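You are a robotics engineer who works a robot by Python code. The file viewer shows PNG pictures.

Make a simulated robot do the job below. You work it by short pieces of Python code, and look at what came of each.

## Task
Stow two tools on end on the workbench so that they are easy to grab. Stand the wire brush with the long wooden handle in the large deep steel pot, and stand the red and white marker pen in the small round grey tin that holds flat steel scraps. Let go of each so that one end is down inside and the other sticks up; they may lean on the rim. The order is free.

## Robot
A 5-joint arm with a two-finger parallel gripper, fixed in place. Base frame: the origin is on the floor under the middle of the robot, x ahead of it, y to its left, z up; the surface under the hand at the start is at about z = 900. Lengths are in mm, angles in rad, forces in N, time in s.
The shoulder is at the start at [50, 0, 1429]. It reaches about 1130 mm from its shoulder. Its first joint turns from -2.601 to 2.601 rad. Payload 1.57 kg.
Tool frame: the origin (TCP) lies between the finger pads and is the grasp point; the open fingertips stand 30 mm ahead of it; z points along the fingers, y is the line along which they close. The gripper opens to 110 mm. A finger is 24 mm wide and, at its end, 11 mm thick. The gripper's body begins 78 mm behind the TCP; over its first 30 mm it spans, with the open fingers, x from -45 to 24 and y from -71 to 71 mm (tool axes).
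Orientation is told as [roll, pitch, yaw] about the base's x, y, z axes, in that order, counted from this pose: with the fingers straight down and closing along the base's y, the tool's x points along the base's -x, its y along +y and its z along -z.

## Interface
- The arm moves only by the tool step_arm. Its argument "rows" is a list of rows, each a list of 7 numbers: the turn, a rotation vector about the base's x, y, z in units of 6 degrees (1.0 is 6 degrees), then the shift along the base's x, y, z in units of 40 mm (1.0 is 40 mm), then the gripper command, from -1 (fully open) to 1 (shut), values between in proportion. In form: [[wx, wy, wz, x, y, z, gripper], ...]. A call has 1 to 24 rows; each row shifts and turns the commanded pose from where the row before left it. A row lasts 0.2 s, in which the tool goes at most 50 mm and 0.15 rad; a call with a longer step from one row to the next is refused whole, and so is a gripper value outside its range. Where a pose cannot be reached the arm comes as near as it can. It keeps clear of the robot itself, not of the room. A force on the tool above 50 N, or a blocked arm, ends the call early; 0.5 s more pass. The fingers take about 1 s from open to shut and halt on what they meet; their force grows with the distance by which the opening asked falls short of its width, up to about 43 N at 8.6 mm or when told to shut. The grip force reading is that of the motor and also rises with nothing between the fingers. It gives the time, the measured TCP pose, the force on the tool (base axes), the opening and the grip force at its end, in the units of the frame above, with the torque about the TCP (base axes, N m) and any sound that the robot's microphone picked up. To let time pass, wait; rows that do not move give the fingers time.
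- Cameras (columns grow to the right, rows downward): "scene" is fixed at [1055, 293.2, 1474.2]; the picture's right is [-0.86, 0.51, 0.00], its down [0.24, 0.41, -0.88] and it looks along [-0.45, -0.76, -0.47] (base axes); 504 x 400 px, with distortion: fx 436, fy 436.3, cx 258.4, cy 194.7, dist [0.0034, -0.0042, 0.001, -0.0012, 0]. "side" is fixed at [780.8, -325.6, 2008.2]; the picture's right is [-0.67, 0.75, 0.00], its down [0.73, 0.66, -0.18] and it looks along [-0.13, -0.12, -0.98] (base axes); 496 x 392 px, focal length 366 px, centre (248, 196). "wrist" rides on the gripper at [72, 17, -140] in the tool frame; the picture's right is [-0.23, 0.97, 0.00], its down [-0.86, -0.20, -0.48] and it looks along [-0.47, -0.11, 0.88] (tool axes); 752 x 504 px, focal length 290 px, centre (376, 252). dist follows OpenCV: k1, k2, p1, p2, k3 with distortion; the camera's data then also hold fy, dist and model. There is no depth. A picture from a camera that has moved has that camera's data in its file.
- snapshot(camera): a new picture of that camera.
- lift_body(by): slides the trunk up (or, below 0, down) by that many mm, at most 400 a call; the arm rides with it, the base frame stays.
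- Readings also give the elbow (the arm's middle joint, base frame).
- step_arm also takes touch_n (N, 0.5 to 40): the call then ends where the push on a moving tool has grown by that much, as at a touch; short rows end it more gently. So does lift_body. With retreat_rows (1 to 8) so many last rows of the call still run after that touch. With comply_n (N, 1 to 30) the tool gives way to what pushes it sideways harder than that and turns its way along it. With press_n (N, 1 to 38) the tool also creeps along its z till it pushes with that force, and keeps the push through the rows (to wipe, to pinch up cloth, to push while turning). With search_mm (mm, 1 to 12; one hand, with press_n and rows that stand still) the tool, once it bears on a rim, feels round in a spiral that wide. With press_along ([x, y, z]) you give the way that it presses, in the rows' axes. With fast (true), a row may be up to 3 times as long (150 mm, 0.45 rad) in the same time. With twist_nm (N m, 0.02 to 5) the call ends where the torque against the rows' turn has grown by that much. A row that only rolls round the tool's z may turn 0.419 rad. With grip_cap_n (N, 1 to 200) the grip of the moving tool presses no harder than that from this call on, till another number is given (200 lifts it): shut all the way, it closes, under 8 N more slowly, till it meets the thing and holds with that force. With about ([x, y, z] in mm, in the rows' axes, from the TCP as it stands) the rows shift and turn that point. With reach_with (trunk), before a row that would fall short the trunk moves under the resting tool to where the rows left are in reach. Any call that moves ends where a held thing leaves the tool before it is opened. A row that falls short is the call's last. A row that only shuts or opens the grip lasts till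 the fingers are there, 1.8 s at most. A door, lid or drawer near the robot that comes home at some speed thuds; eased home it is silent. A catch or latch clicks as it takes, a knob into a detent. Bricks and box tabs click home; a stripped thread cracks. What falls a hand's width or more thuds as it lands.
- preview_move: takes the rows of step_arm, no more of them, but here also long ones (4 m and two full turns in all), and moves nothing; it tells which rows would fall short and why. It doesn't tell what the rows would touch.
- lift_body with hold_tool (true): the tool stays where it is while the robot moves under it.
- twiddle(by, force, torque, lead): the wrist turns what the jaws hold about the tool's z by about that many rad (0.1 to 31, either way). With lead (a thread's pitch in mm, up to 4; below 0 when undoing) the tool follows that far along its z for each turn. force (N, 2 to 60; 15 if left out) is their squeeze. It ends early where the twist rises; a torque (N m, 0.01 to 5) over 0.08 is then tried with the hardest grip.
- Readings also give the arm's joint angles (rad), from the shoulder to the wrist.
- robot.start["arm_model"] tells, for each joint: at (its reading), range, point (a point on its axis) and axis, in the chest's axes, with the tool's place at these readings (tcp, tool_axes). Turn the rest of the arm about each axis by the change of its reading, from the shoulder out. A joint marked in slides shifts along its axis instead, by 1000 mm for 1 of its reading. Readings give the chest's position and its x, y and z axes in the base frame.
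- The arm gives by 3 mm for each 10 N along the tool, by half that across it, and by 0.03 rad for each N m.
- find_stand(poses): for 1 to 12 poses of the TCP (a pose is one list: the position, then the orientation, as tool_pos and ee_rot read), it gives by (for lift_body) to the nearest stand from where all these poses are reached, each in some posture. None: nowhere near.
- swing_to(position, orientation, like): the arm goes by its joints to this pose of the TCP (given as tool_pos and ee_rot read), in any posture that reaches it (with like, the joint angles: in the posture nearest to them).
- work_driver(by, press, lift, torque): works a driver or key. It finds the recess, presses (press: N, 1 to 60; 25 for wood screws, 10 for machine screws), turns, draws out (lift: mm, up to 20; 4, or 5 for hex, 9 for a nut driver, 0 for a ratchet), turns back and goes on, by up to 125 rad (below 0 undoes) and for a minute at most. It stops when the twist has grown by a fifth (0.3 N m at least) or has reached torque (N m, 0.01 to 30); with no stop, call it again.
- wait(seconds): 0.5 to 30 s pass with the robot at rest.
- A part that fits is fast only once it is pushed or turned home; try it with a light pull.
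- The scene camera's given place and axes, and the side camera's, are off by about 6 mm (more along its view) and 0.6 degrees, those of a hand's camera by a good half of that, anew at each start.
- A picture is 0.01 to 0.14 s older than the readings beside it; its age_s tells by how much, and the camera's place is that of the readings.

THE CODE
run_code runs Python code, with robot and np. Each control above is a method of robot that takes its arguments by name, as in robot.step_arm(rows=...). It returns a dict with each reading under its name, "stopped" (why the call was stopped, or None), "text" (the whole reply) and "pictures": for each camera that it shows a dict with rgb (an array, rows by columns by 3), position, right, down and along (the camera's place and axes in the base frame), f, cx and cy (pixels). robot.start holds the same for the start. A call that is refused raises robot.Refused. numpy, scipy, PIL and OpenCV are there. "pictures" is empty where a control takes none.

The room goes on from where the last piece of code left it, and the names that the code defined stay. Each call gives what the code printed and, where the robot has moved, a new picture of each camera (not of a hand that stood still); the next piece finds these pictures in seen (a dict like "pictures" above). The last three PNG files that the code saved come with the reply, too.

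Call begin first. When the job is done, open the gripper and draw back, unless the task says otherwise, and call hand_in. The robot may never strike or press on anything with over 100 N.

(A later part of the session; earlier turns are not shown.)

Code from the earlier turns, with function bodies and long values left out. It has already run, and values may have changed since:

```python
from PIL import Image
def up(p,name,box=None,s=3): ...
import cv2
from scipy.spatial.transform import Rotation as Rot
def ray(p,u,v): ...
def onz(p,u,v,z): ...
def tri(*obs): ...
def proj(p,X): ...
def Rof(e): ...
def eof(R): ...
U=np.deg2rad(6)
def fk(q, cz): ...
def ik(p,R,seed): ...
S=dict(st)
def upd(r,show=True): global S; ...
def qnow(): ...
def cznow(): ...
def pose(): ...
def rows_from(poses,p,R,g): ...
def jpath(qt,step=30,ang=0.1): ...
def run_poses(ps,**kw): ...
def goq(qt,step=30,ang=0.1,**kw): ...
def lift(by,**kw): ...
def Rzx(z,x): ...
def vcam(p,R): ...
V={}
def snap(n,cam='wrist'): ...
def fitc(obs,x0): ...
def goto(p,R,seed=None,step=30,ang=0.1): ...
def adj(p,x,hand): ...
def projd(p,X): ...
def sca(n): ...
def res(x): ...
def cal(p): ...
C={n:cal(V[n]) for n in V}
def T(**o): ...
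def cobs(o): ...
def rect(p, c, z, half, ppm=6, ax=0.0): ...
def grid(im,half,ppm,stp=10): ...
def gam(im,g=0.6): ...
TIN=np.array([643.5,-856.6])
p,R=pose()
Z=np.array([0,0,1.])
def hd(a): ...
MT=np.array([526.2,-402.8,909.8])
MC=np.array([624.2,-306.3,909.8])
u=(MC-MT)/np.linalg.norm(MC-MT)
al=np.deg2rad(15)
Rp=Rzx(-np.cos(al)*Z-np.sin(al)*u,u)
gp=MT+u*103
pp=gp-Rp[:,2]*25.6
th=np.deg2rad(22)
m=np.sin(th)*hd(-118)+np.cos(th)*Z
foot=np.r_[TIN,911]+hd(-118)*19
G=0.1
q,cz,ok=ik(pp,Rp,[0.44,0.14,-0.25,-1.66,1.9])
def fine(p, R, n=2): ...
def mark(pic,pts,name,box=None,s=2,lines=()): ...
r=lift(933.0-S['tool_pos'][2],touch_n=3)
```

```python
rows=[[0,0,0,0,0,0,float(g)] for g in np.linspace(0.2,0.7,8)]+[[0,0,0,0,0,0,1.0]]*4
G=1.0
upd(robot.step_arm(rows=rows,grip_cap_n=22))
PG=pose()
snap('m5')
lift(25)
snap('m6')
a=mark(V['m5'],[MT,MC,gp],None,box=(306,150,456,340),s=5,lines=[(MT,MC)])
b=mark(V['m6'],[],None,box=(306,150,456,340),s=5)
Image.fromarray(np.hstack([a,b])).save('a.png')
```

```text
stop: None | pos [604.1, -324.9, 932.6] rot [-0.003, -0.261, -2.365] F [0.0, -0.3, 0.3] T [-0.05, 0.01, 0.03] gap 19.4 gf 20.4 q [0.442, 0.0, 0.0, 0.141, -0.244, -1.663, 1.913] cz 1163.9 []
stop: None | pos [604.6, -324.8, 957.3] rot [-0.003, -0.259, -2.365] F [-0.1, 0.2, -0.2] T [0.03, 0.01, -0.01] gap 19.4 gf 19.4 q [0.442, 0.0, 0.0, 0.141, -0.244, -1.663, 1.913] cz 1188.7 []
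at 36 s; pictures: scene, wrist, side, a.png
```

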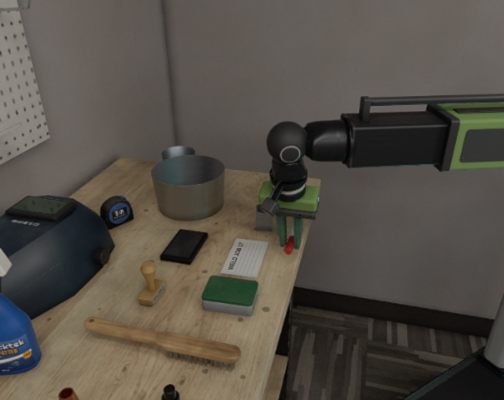

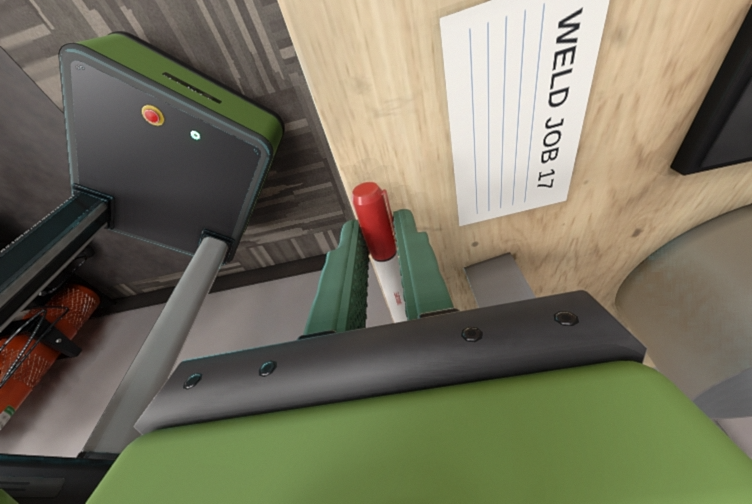

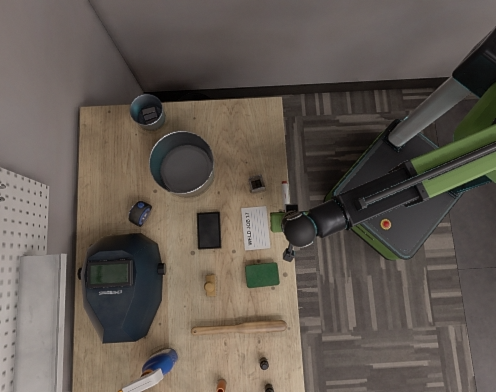

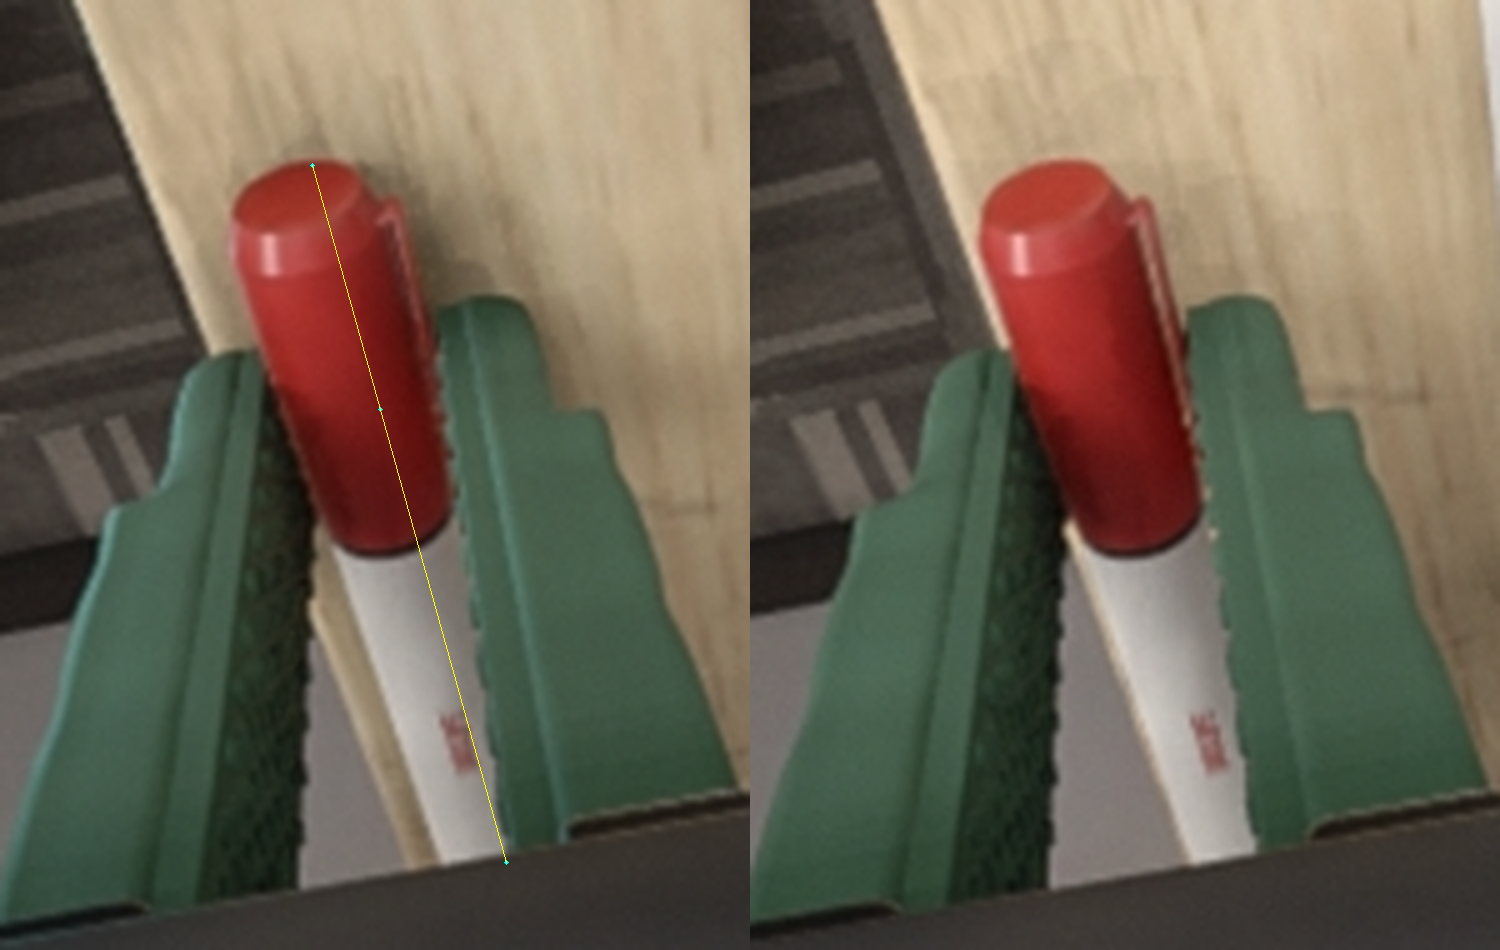

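```python
mt=PG[1].T@(MT-PG[0]); mc=PG[1].T@(MC-PG[0]); print(mt,mc)
mt[1]=mc[1]=-1.2
ma=(mc-mt)/np.linalg.norm(mc-mt)
def place_pose(foot,m,a,ft,ax):
    # tool pose that puts tool-frame point ft at foot, tool-frame axis ax along m, fingers pointing roughly to heading a
    n=hd(a)-m*(hd(a)@m);n/=np.linalg.norm(n)
    nt=np.array([0,0,1.])-ax*ax[2];nt/=np.linalg.norm(nt)
    R=np.c_[m,n,np.cross(m,n)]@np.c_[ax,nt,np.cross(ax,nt)].T
    return foot-R@ft,R
th=np.deg2rad(20); m=np.sin(th)*hd(-118)+np.cos(th)*Z
foot=np.r_[TIN,911]+hd(-118)*12
pq,Rq=place_pose(foot,m,-42,mt,ma)
qq,czq,ok=ik(pq,Rq,[1.14,0.33,1.0,-0.64,2.4]); print(pq,qq,czq,ok)
lift(1320-cznow())
ps=jpath(qq,25,0.08)
print(len(ps),min((p+R@mt)[2] for p,R in ps))
run_poses(ps)
fine(pq,Rq)
p,R=pose(); print('foot',p+R@mt)
```

```text
[-100.549    1.121   50.452] [32.33   0.865 14.962]
[ 602.117 -886.568 1015.898] [ 1.119  0.321  0.964 -0.592  2.452] 1091.9882850036402 True
stop: None | pos [603.5, -325.2, 1090.9] rot [-0.003, -0.261, -2.365] F [1.2, 0.3, -1.0] T [-0.02, -0.01, 0.0] gap 19.4 gf 19.5 q [0.442, 0.0, 0.0, 0.141, -0.244, -1.663, 1.913] cz 1318.1 []
37 1015.3873388326696
Traceback (most recent call last):
  File "code15", line 18, in <module>
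    run_poses(ps)
    ~~~~~~~~~^^^^
  File "code4", line 47, in run_poses
    r=upd(robot.step_arm(rows=rows_from(ps[:24],p,R,G),**kw),show=len(ps)<=24); ps=ps[24:]
          ~~~~~~~~~~~~~~^^^^^^^^^^^^^^^^^^^^^^^^^^^^^^^^^^^^
Refused: row 1 steps farther than a row can; nothing moved
at 39 s; pictures: scene, wrist, side
```

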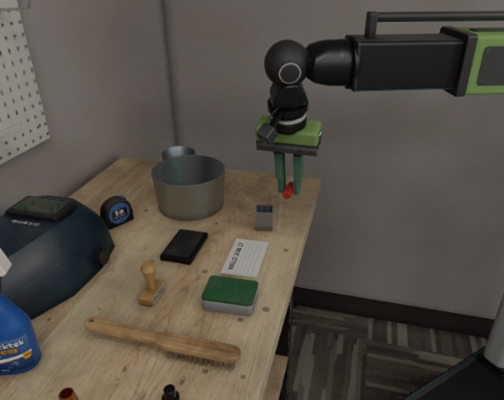

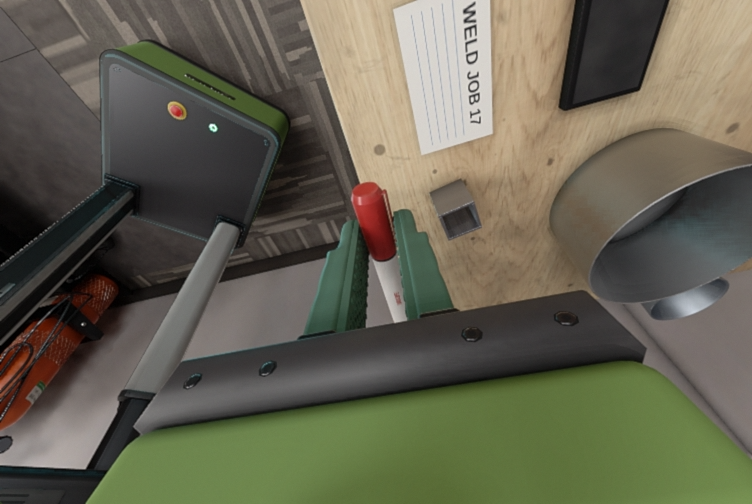

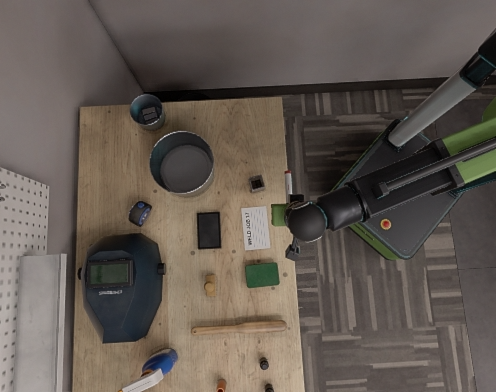

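```python
p,R=pose(); print(p,R,qnow(),cznow()); print(fk(qnow(),cznow())); print(ps[0]); print(np.array(rows_from(ps[:3],p,R,G)))
```

```text
[ 606.9 -330.2 1088.1] [[ 0.706  0.688 -0.169]
 [ 0.667 -0.726 -0.169]
 [-0.239  0.007 -0.971]] [ 0.45   0.145 -0.229 -1.649  1.923] 1318.6
(array([ 608.945, -329.965, 1087.152]), array([[ 0.705,  0.689, -0.169],
       [ 0.668, -0.725, -0.17 ],
       [-0.239,  0.007, -0.971]]))
(array([ 611.266, -334.037, 1085.489]), array([[ 0.717,  0.68 , -0.15 ],
       [ 0.662, -0.733, -0.159],
       [-0.218,  0.015, -0.976]]))
[[ 0.078 -0.202 -0.091  0.109 -0.096 -0.065  1.   ]
 [ 0.137 -0.404 -0.257  0.193 -0.223 -0.046  1.   ]
 [ 0.135 -0.406 -0.267  0.19  -0.231 -0.035  1.   ]]
at 39 s; pictures: none, as the robot has not moved
```

```python
print(S['text']); print(S.keys())
```

```text
time: 39.2
tool_pos: [606.9, -330.2, 1088.1]
ee_rot: [0.007, -0.241, -2.385]
contact_force: [0.0, -0.5, -0.9]
torque: [0.01, 0.02, -0.02]
finger_gap: 19.4
gripper_force: 19.5
joint angles: [0.45, 0.0, 0.0, 0.145, -0.229, -1.649, 1.923]
elbow: [558.5, -248.1, 1319.9]
out of reach, approached as far as the arm can: row 1 (row 1: the arm can't take that pose from this posture; short by 7.0 mm and 0.017 rad)
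joints allow a turn about the tool's z of: [1.047, -4.887]
trunk travel left (down, up): [-815.0, 155.0]
chest position: [-1.1, 0.7, 1318.6]
chest axes: [[1.0, 0.0, 0.0001], [0.0, 1.0, -0.0001], [-0.0001, 0.0001, 1.0]]
dict_keys(['stopped', 'text', 'time', 'tool_pos', 'ee_rot', 'contact_force', 'torque', 'finger_gap', 'gripper_force', 'joint angles', 'elbow', 'out of reach, approached as far as the arm can', "joints allow a turn about the tool's z of", 'trunk travel left (down, up)', 'chest position', 'chest axes', 'pictures'])
at 39 s; pictures: none, as the robot has not moved
```

```python
def short(r): return [k+': '+str(v) for k,v in r.items() if k.startswith('out of reach')]
def goq(qt,step=25,ang=0.08,**kw):
    qt=np.array(qt,float)
    for it in range(6):
        ps=jpath(qt,step,ang); p,R=fk(qnow(),cznow())
        r=upd(robot.step_arm(rows=rows_from(ps[:24],p,R,G),**kw))
        if r['stopped']: print('STOPPED',r['text']); return r
        if short(r): print(short(r)); continue
        if len(ps)<=24: return r
    print('did not arrive'); return r
goq(qq)
fine(pq,Rq)
p,R=pose(); print('foot',p+R@mt,'want',foot, R@ma, m)
```

```text
stop: stopped in row 5: the held thing left the tool; the commanded pose is now the measured one | pos [632.6, -358.1, 1084.9] rot [0.061, -0.111, -2.479] F [-0.4, -0.1, 0.4] T [-0.03, -0.03, 0.01] gap 0.2 gf 33.3 q [0.51, 0.0, 0.0, 0.161, -0.126, -1.559, 1.969] cz 1319.2 []
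STOPPED time: 40.6
tool_pos: [632.6, -358.1, 1084.9]
ee_rot: [0.061, -0.111, -2.479]
contact_force: [-0.4, -0.1, 0.4]
torque: [-0.03, -0.03, 0.01]
finger_gap: 0.2
gripper_force: 33.3
joint angles: [0.51, 0.0, 0.0, 0.161, -0.126, -1.559, 1.969]
elbow: [556.4, -280.1, 1321.4]
joints allow a turn about the tool's z of: [1.047, -4.887]
trunk travel left (down, up): [-815.0, 155.0]
chest position: [-0.6, 0.9, 1319.2]
chest axes: [[1.0, 0.0, 0.0001], [0.0, 1.0, -0.0006], [-0.0001, 0.0006, 1.0]]
stopped in row 5: the held thing left the tool; the commanded pose is now the measured one
Traceback (most recent call last):
  File "code18", line 13, in <module>
    fine(pq,Rq)
    ~~~~^^^^^^^
  File "code12", line 15, in fine
    upd(robot.step_arm(rows=[[*map(float,e/U/k),*map(float,d/40/k),G]]*k))
        ~~~~~~~~~~~~~~^^^^^^^^^^^^^^^^^^^^^^^^^^^^^^^^^^^^^^^^^^^^^^^^^^^
Refused: the rows must be a list of 1 to 24 entries
at 41 s; pictures: scene, wrist, side
```

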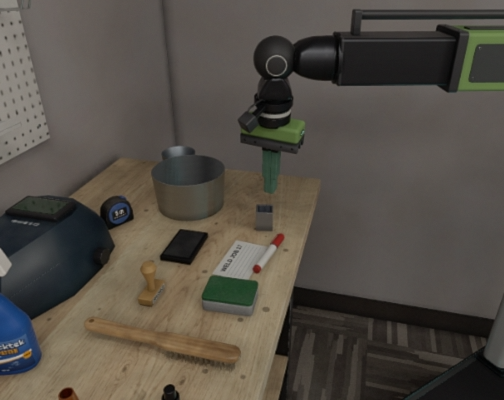

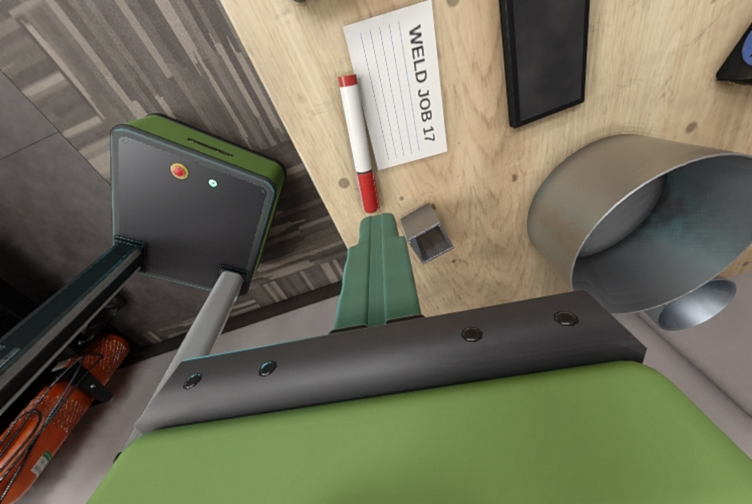

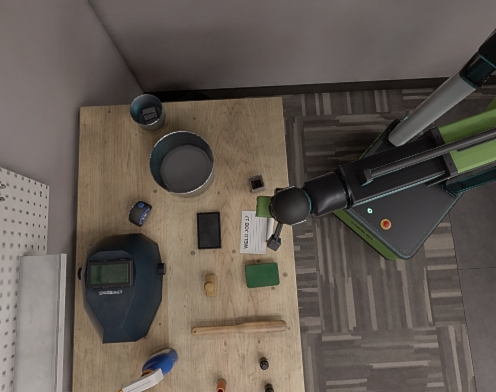

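```python
G=0.1
upd(robot.step_arm(rows=[[0,0,0,0,0,0,G]]*3))
snap('d1'); snap('dsi','side'); snap('dsc','scene')
c=cal(V['d1'])
for n,uv in dict(tail=(347,76),cap=(371,211)).items(): print(n,onz(c,*uv,909.5))
for uv in ((344,26),(432,0),(447,152),(378,170)): print('card',onz(c,*uv,901))
print('old card',onz(C['m1'],766/2,382/2,901),onz(C['m1'],773/2,478/2,901),onz(C['m1'],945/2,368/2,901))
a=gam(rect(C['m1'],(630,-400),903,140,3),0.9); b=gam(rect(c,(630,-400),903,140,3),0.9)
Image.fromarray(np.hstack([grid(a,140,3,20),grid(b,140,3,20)])).save('a.png')
up(V['d1'],'b.png',(300,0,480,270),4)
```

```text
stop: None | pos [632.6, -357.7, 1084.8] rot [0.059, -0.114, -2.48] F [0.9, -0.1, -0.4] T [-0.02, 0.0, 0.0] gap 49.2 gf 0.0 q [0.508, 0.0, 0.0, 0.161, -0.129, -1.56, 1.969] cz 1320.7 []
tail [ 690.192 -315.262  909.5  ]
cap [ 578.08  -390.356  909.5  ]
card [ 722.178 -299.628  901.   ]
card [ 769.242 -358.692  901.   ]
card [ 670.026 -438.899  901.   ]
card [ 622.414 -379.056  901.   ]
old card [ 614.243 -393.917  901.   ] [ 670.407 -446.5    901.   ] [ 701.345 -301.343  901.   ]
at 42 s; pictures: scene, wrist, side, a.png, b.png
```

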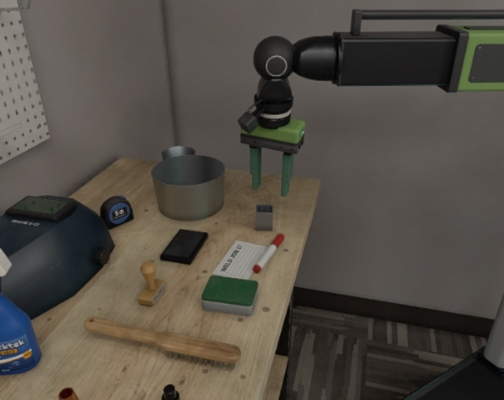

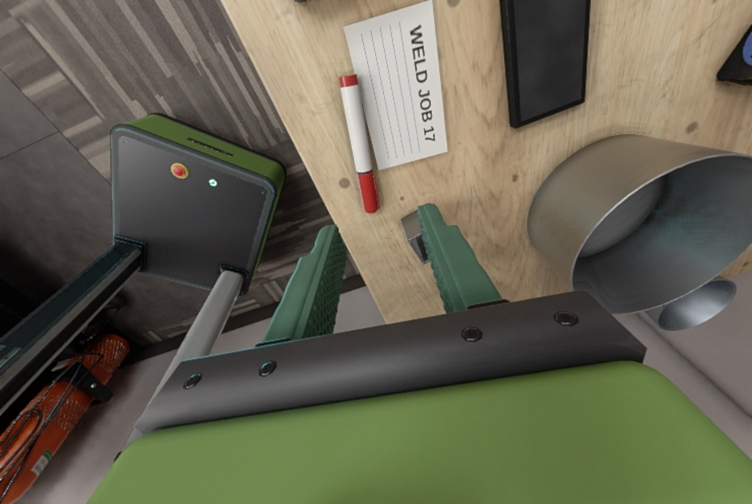

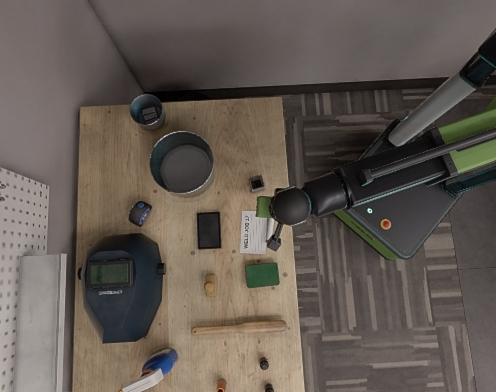

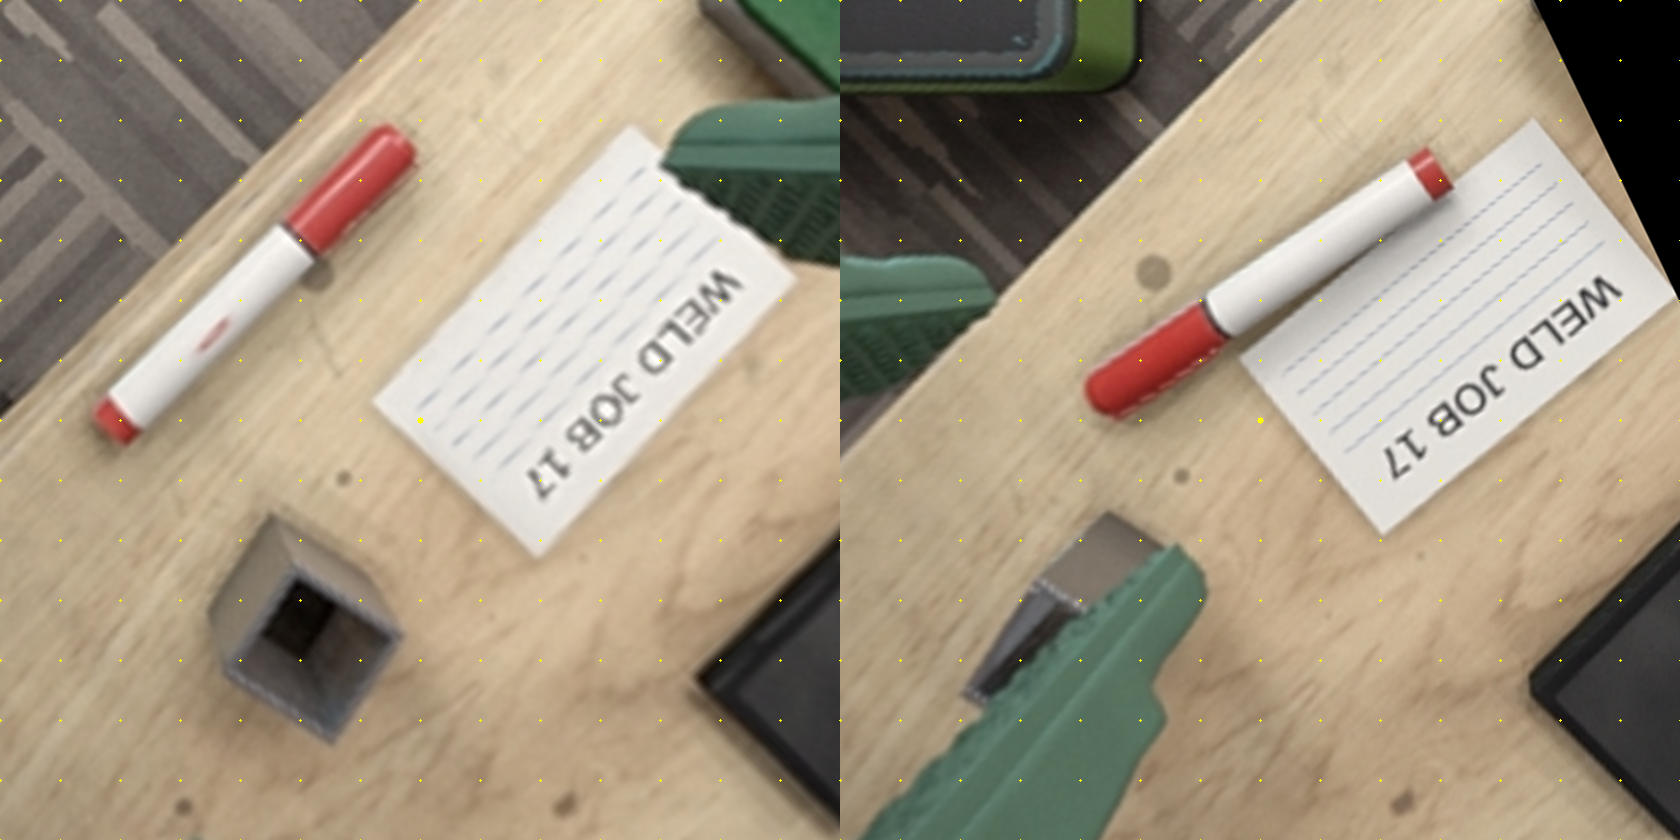

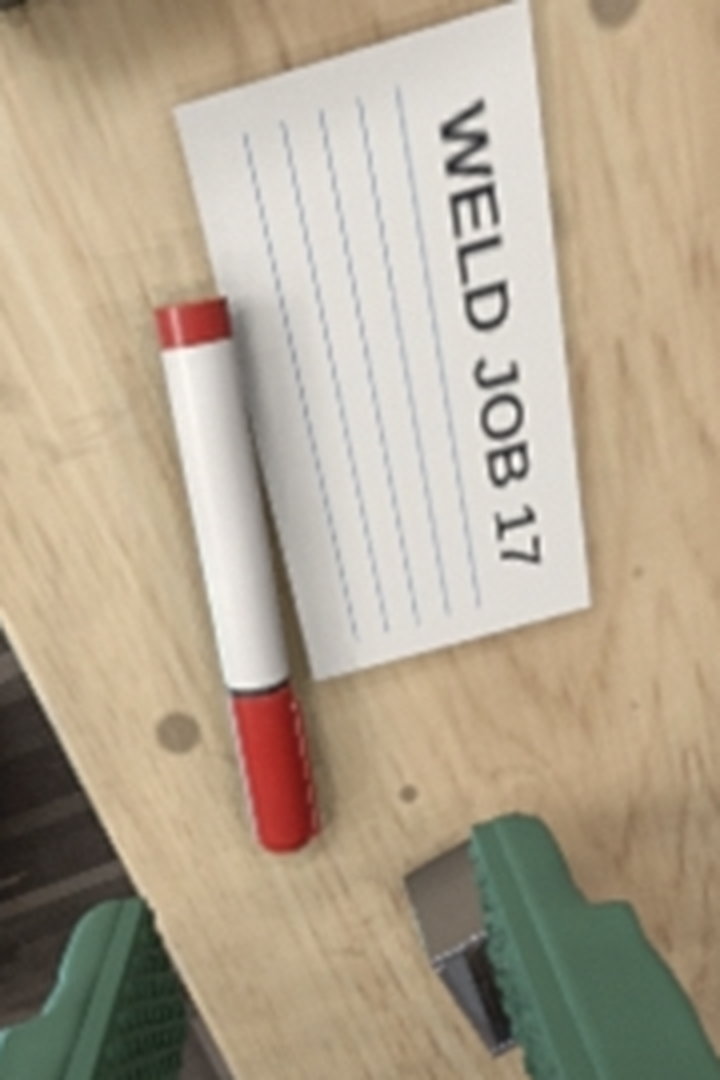

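```python
def fine(p,R,n=2):
    for i in range(n):
        pc,Rc=pose()
        e=Rot.from_matrix(R@Rc.T).as_rotvec()
        d=np.array(p,float)-pc; d[2]=238*(R[2,2]-Rc[2,2])
        if np.linalg.norm(d[:2])<1.0 and np.linalg.norm(e)<0.009: break
        assert np.linalg.norm(d)<30 and np.linalg.norm(e)<0.15
        k=int(max(1,np.ceil(np.linalg.norm(d)/10),np.ceil(np.linalg.norm(e)/0.05)))
        r=upd(robot.step_arm(rows=[[*map(float,e/U/k),*map(float,d/40/k),G]]*k))
        assert not r['stopped']
MT=np.array([690.2,-316.0,909.5]);MC=np.array([576.5,-391.5,909.8]);u=(MT-MC)/np.linalg.norm(MC-MT)
Rp=Rzx(-Z,u); gp=MC+u*90; pp=gp+Z*22
q,cz,ok=ik(pp,Rp,qnow()); print(q,cz,ok)
goq(q); lift(cz+35-cznow()); fine(pp,Rp)
snap('m7'); mark(V['m7'],[MT,MC,gp],'a.png',box=(276,100,476,340),s=5,lines=[(MT,MC)])
```

```text
[ 0.517  0.171  0.    -1.571  2.039] 1169.9906409164164 True
stop: None | pos [649.8, -340.4, 1082.7] rot [-0.002, -0.001, -2.553] F [-0.2, -0.2, 0.6] T [0.01, -0.02, -0.01] gap 49.2 gf 0.0 q [0.517, 0.0, 0.0, 0.171, 0.0, -1.573, 2.039] cz 1320.7 []
stop: None | pos [650.6, -341.9, 964.8] rot [-0.002, -0.001, -2.551] F [-0.2, -0.3, 0.1] T [0.03, -0.04, 0.03] gap 49.2 gf 0.1 q [0.517, 0.0, 0.0, 0.171, 0.0, -1.573, 2.037] cz 1203.5 []
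at 45 s; pictures: scene, wrist, side, a.png
```

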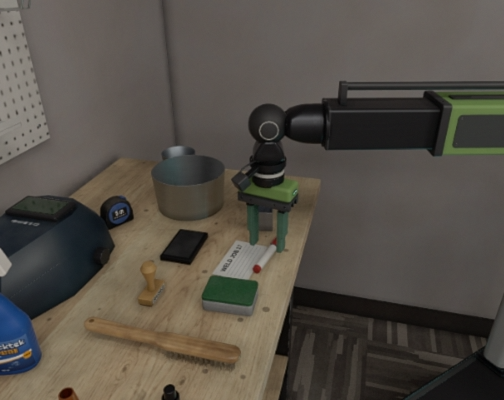

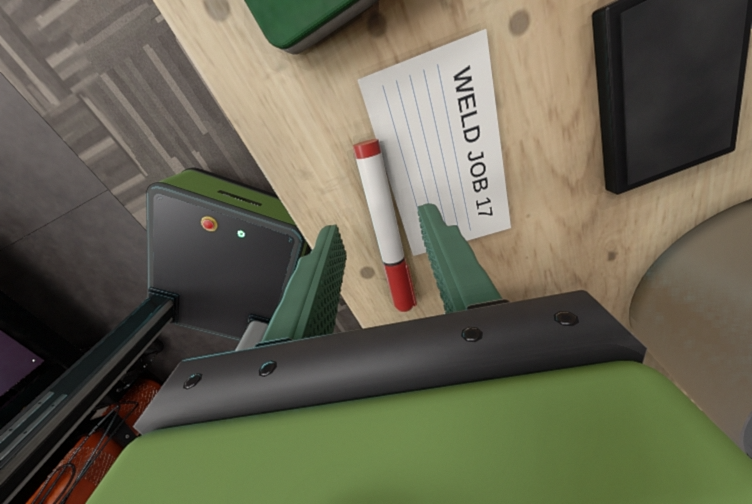

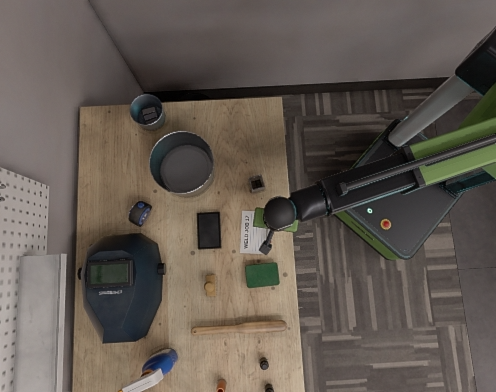

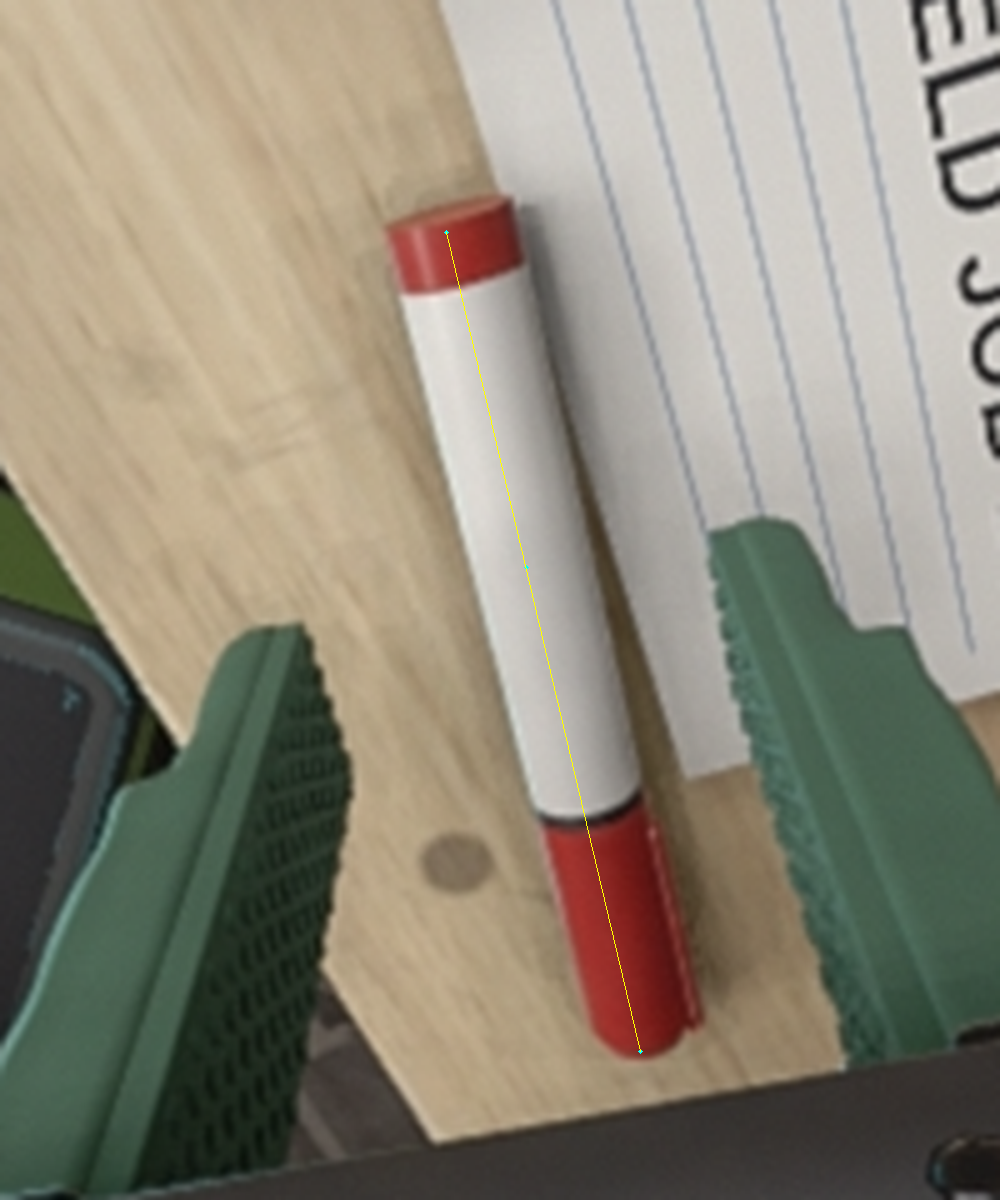

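```python
G=0.38
upd(robot.step_arm(rows=[[0,0,0,0,0,0,G]]*2))
lift(938-S['tool_pos'][2])
r=lift(-12,touch_n=2.5); print(r['text'])
```

```text
stop: None | pos [650.3, -341.9, 965.0] rot [-0.002, -0.001, -2.551] F [-0.3, -0.2, 0.1] T [0.02, -0.01, -0.03] gap 34.3 gf 0.0 q [0.517, 0.0, 0.0, 0.171, 0.0, -1.573, 2.037] cz 1203.7 []
stop: None | pos [650.9, -340.7, 939.5] rot [-0.002, -0.001, -2.551] F [0.7, 0.4, 0.4] T [-0.02, 0.0, -0.02] gap 34.3 gf 0.1 q [0.517, 0.0, 0.0, 0.171, 0.0, -1.573, 2.037] cz 1177.3 []
stop: the force on the tool changed by as much as was asked; the commanded pose is now the measured one | pos [650.7, -340.6, 932.7] rot [0.007, 0.001, -2.555] F [0.0, -0.5, 4.0] T [-0.06, 0.01, 0.01] gap 34.4 gf 0.5 q [0.517, 0.0, 0.0, 0.169, -0.003, -1.564, 2.039] cz 1170.3 []
time: 48.0
tool_pos: [650.7, -340.6, 932.7]
ee_rot: [0.007, 0.001, -2.555]
contact_force: [0.0, -0.5, 4.0]
torque: [-0.06, 0.01, 0.01]
finger_gap: 34.4
gripper_force: 0.5
joint angles: [0.517, 0.0, 0.0, 0.169, -0.003, -1.564, 2.039]
elbow: [561.7, -288.2, 1167.6]
trunk travel left (down, up): [-665.0, 305.0]
chest position: [0.4, 0.1, 1170.3]
chest axes: [[1.0, 0.0, 0.0003], [0.0, 1.0, -0.0001], [-0.0003, 0.0001, 1.0]]
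stopped: the force on the tool changed by as much as was asked; the commanded pose is now the measured one
at 48 s; pictures: scene, wrist, side
```

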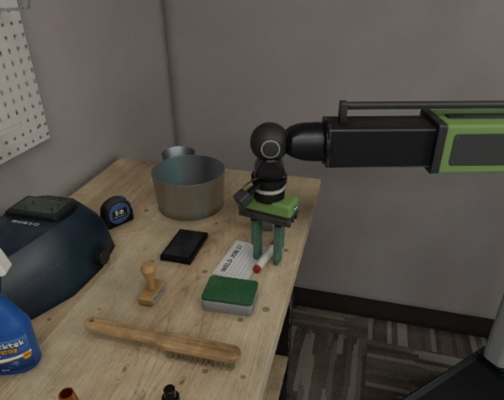

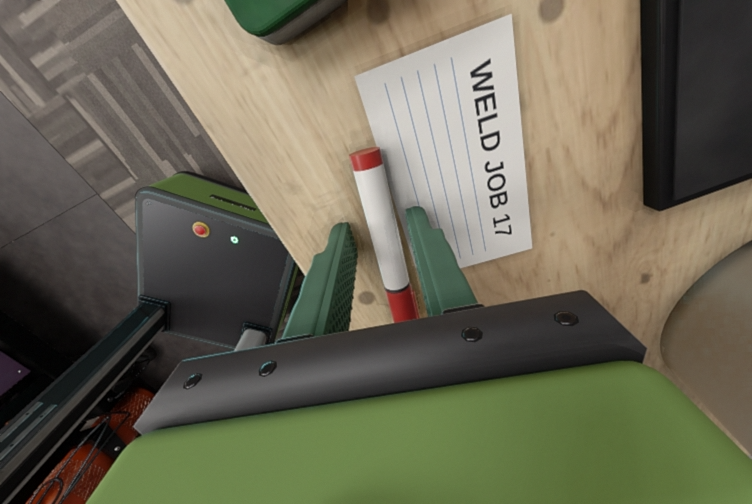

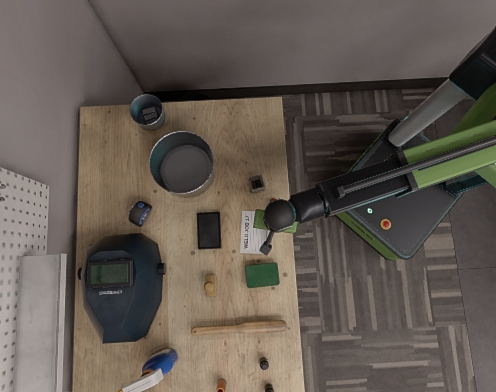

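```python
lift(1.5)
upd(robot.wait(seconds=0.6))
rows=[[0,0,0,0,0,0,float(g)] for g in np.linspace(0.45,0.72,6)]+[[0,0,0,0,0,0,1.0]]*4
G=1.0
upd(robot.step_arm(rows=rows,grip_cap_n=25))
PG=pose(); snap('m8')
lift(12); snap('m9')
upd(robot.wait(seconds=8)); snap('m10')
bx=(326,130,446,330)
Image.fromarray(np.hstack([mark(V[n],[],None,box=bx,s=5) for n in('m8','m9','m10')])).save('a.png')
```

```text
stop: None | pos [649.7, -341.3, 932.6] rot [0.001, -0.003, -2.554] F [0.5, 0.3, -0.6] T [-0.02, 0.03, 0.01] gap 34.3 gf 0.1 q [0.517, 0.0, 0.0, 0.171, 0.0, -1.573, 2.037] cz 1169.7 []
stop: None | pos [649.7, -341.4, 932.7] rot [-0.001, -0.003, -2.554] F [-0.7, 0.3, 0.9] T [0.01, 0.0, -0.03] gap 34.3 gf 0.1 q [0.517, 0.0, 0.0, 0.171, 0.0, -1.573, 2.037] cz 1169.8 []
stop: None | pos [648.2, -342.4, 933.3] rot [-0.001, -0.001, -2.554] F [-0.3, -0.5, 0.3] T [-0.01, 0.02, 0.02] gap 15.8 gf 22.2 q [0.518, 0.0, 0.0, 0.169, 0.0, -1.573, 2.037] cz 1171.4 []
stop: None | pos [650.9, -341.6, 945.4] rot [-0.001, -0.001, -2.554] F [0.7, 0.3, -0.7] T [0.02, -0.01, 0.01] gap 15.8 gf 22.8 q [0.518, 0.0, 0.0, 0.171, 0.0, -1.573, 2.037] cz 1183.1 []
stop: None | pos [650.9, -341.6, 945.3] rot [-0.001, -0.001, -2.554] F [0.1, 0.1, -0.1] T [0.0, -0.05, -0.04] gap 15.8 gf 22.2 q [0.518, 0.0, 0.0, 0.171, 0.0, -1.573, 2.037] cz 1183.0 []
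at 61 s; pictures: scene, wrist, side, a.png
```

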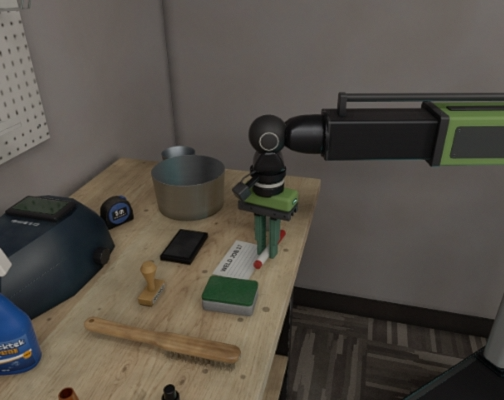

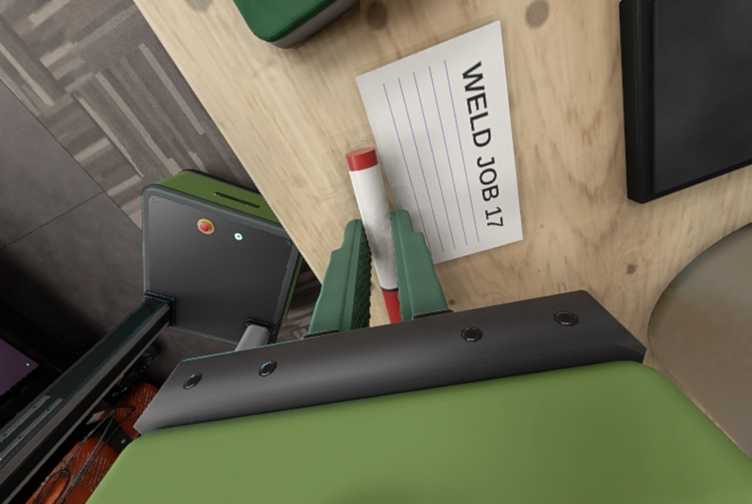

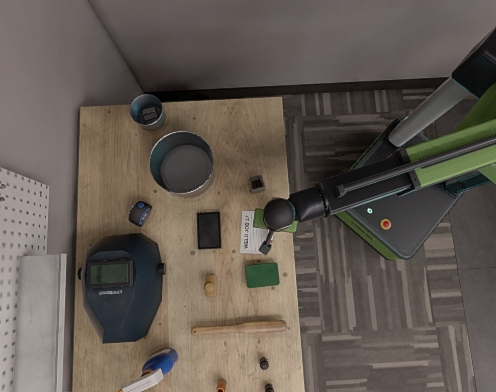

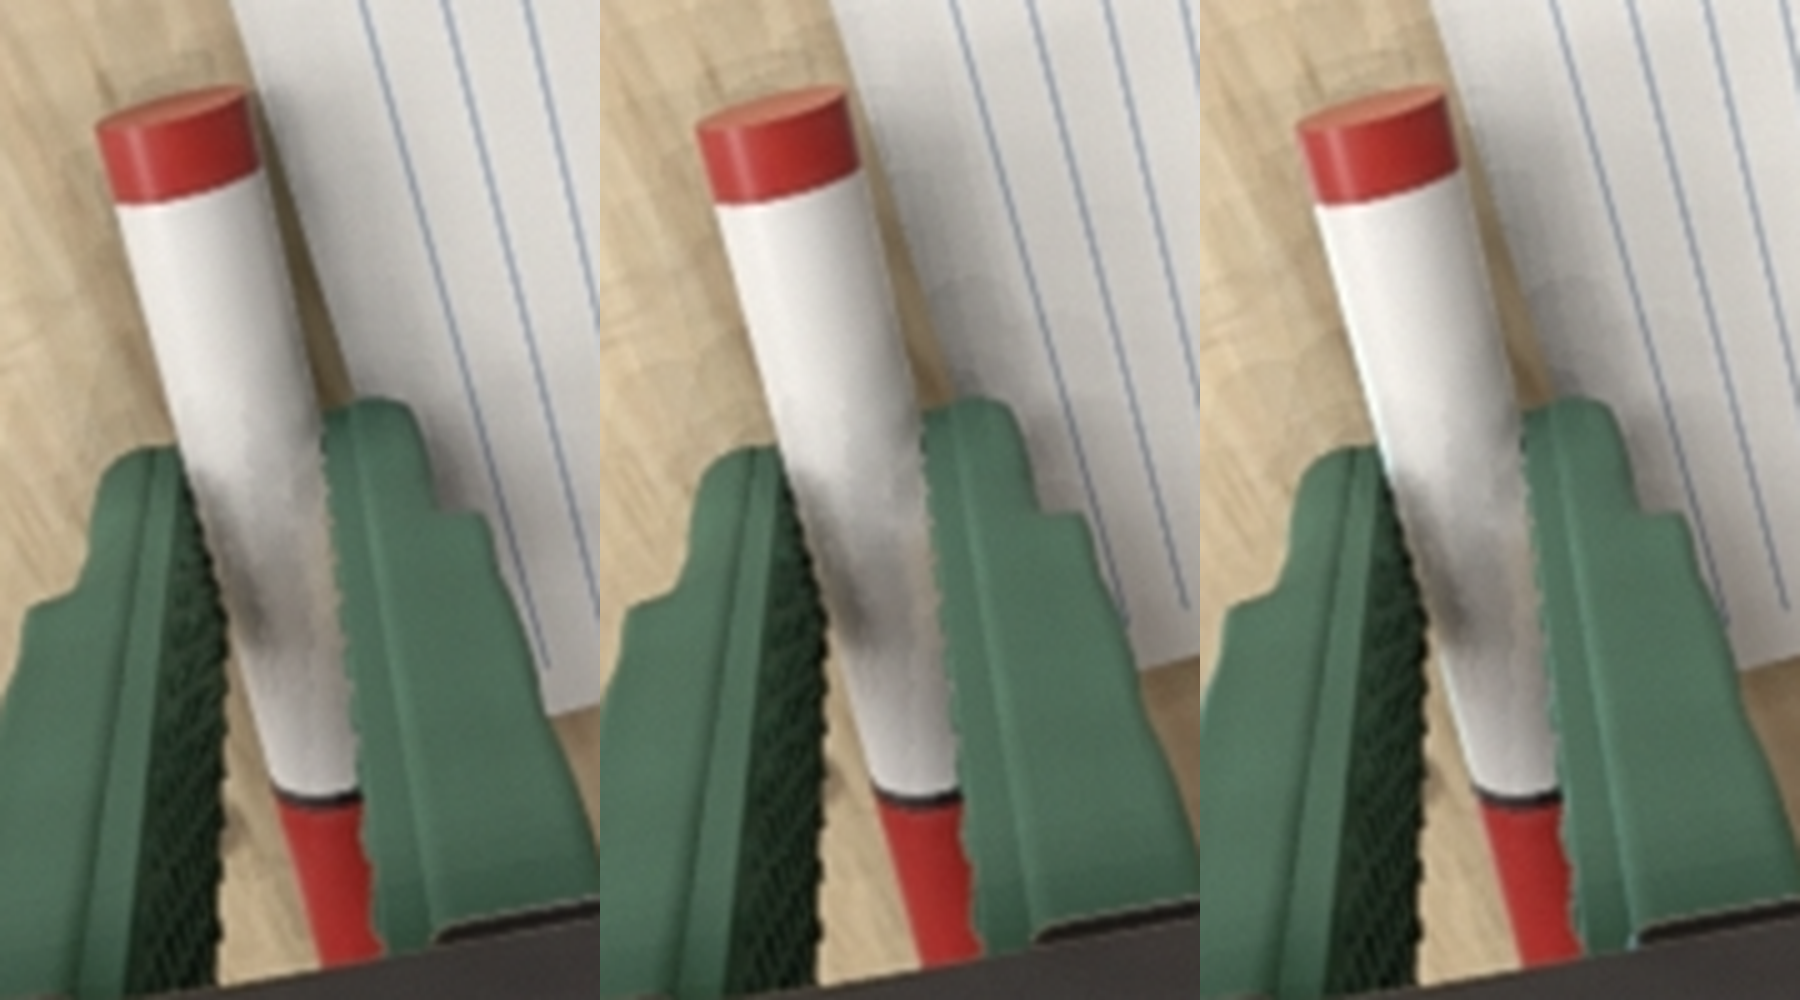

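```python
lift(8)
qa=qnow()
goq(qa+np.array([0.02,0.012,0.05,0.05,0.08]),step=8,ang=0.04)
goq(qa,step=8,ang=0.04)
snap('m11')
Image.fromarray(np.hstack([mark(V[n],[],None,box=bx,s=5) for n in('m10','m11')])).save('a.png')
```

```text
stop: None | pos [650.2, -340.8, 953.3] rot [-0.001, -0.001, -2.554] F [0.3, 0.5, 0.6] T [0.0, 0.0, -0.02] gap 15.8 gf 22.7 q [0.518, 0.0, 0.0, 0.171, 0.0, -1.573, 2.037] cz 1190.7 []
stop: None | pos [667.8, -355.9, 954.0] rot [0.015, 0.067, -2.654] F [0.4, 0.3, -0.6] T [-0.01, -0.02, 0.01] gap 15.8 gf 22.6 q [0.539, 0.0, 0.0, 0.182, 0.051, -1.522, 2.115] cz 1190.2 []
stop: None | pos [649.3, -342.1, 953.6] rot [-0.002, -0.005, -2.557] F [-0.1, 0.1, 0.3] T [0.02, 0.0, -0.02] gap 15.8 gf 22.2 q [0.517, 0.0, 0.0, 0.171, -0.003, -1.578, 2.04] cz 1190.2 []
at 64 s; pictures: scene, wrist, side, a.png
```

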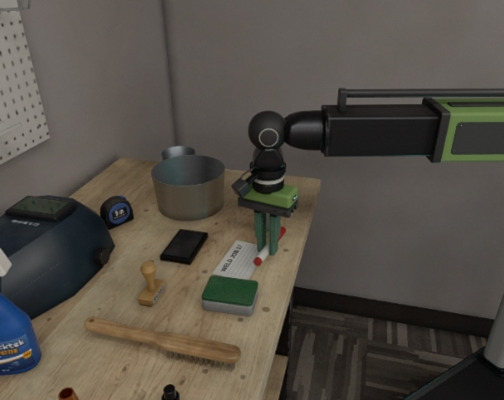

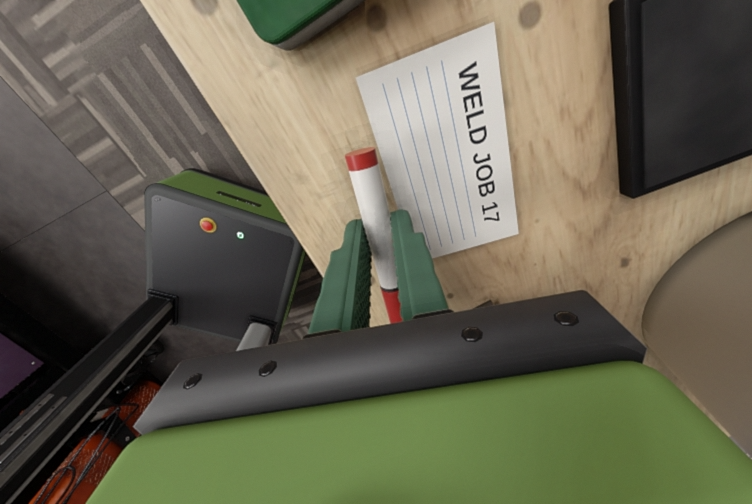

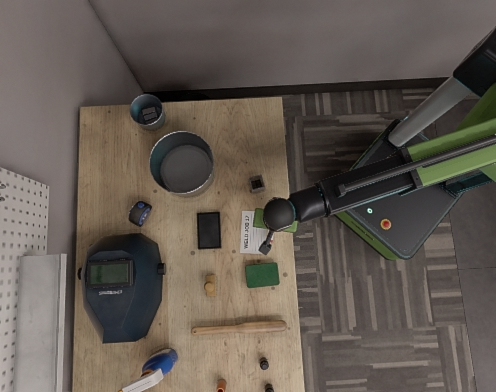

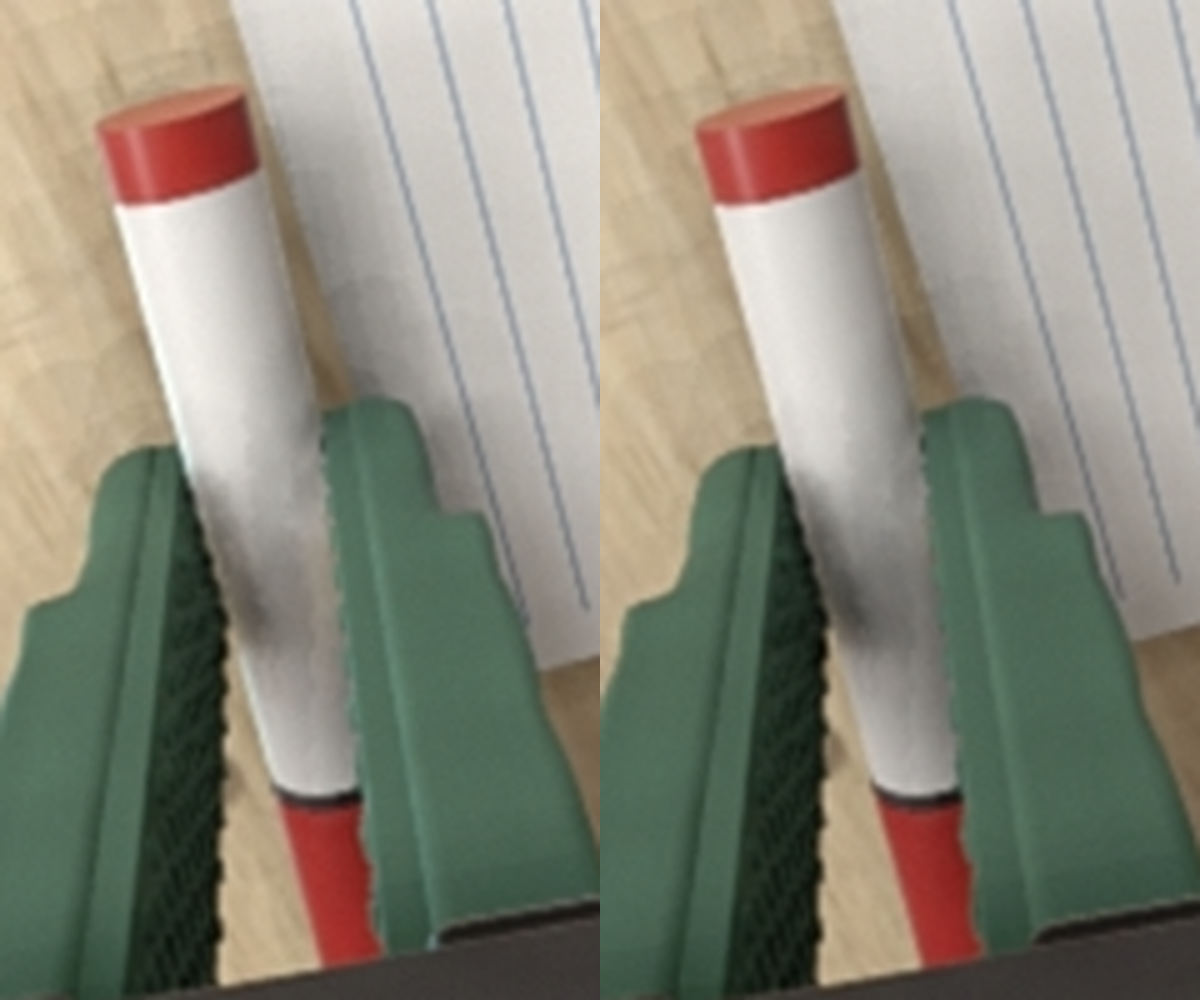

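```python
mt=np.array([-89.5,0,23.0]); mc=np.array([48.5,0,23.0]); ma=np.array([1.,0,0])   # mt = lower (cap) end
th=np.deg2rad(20); LD=-102; m=np.sin(th)*hd(LD)+np.cos(th)*Z
foot=np.r_[TIN,910]+hd(LD)*15
pq,Rq=place_pose(foot,m,-45,mt,ma)
qq,czq,ok=ik(pq,Rq,[1.14,0.33,1.0,-0.5,2.4]); print(pq,qq,czq,ok)
def chk(r):
    assert not r['stopped'] and r['finger_gap']>10, r['text']
chk(lift(65))
# via points, fingers down, west of the pot
for xy in ((560,-470),(510,-640)):
    q,cz,ok=ik(np.r_[xy,1000],Rp,qnow()); assert ok
    chk(goq(q,step=14,ang=0.05))
snap('m12')
Image.fromarray(np.hstack([mark(V[n],[],None,box=bx,s=5) for n in('m10','m12')])).save('a.png')
qa=qnow()
for f in (0.25,0.5,0.75,1):
    qw=qa+(qq-qa)*f; _,R=fk(qw,1200)
    q,cz,ok=ik(np.array([520,-660,1000.])-R@mt*np.array([1,1,0]),R,qw); print(f,q,ok,fk(q,1200)[0]+R@mt)
```

```text
[ 617.154 -886.12   998.2  ] [ 1.078  0.308  1.082 -0.389  2.329] 1041.0452331955719 True
stop: None | pos [648.8, -341.3, 1018.8] rot [-0.004, -0.009, -2.556] F [-0.6, 0.0, 0.2] T [0.03, 0.01, -0.03] gap 15.8 gf 22.3 q [0.517, 0.0, 0.0, 0.173, -0.003, -1.578, 2.04] cz 1257.0 []
stop: None | pos [558.8, -468.0, 1017.8] rot [0.003, -0.002, -2.556] F [-0.5, 0.1, 0.6] T [0.04, -0.02, -0.02] gap 15.8 gf 21.9 q [0.742, 0.0, 0.0, 0.171, -0.002, -1.569, 1.815] cz 1256.8 []
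stop: None | pos [510.0, -639.5, 1018.7] rot [0.001, 0.0, -2.549] F [0.2, -0.2, -0.3] T [0.01, -0.05, -0.02] gap 15.8 gf 22.5 q [0.948, 0.0, 0.0, 0.269, 0.0, -1.571, 1.6] cz 1256.8 []
0.25 [ 0.929  0.233  0.255 -1.262  1.835] True [ 520.    -660.     930.308]
0.5 [ 1.015  0.172  0.542 -0.981  1.962] True [ 520.   -660.    954.79]
0.75 [ 1.077  0.115  0.838 -0.708  2.113] True [ 520.    -660.    1005.501]
1 [ 1.088  0.065  1.094 -0.398  2.317] True [ 520.    -660.    1068.969]
at 71 s; pictures: scene, wrist, side, a.png
```

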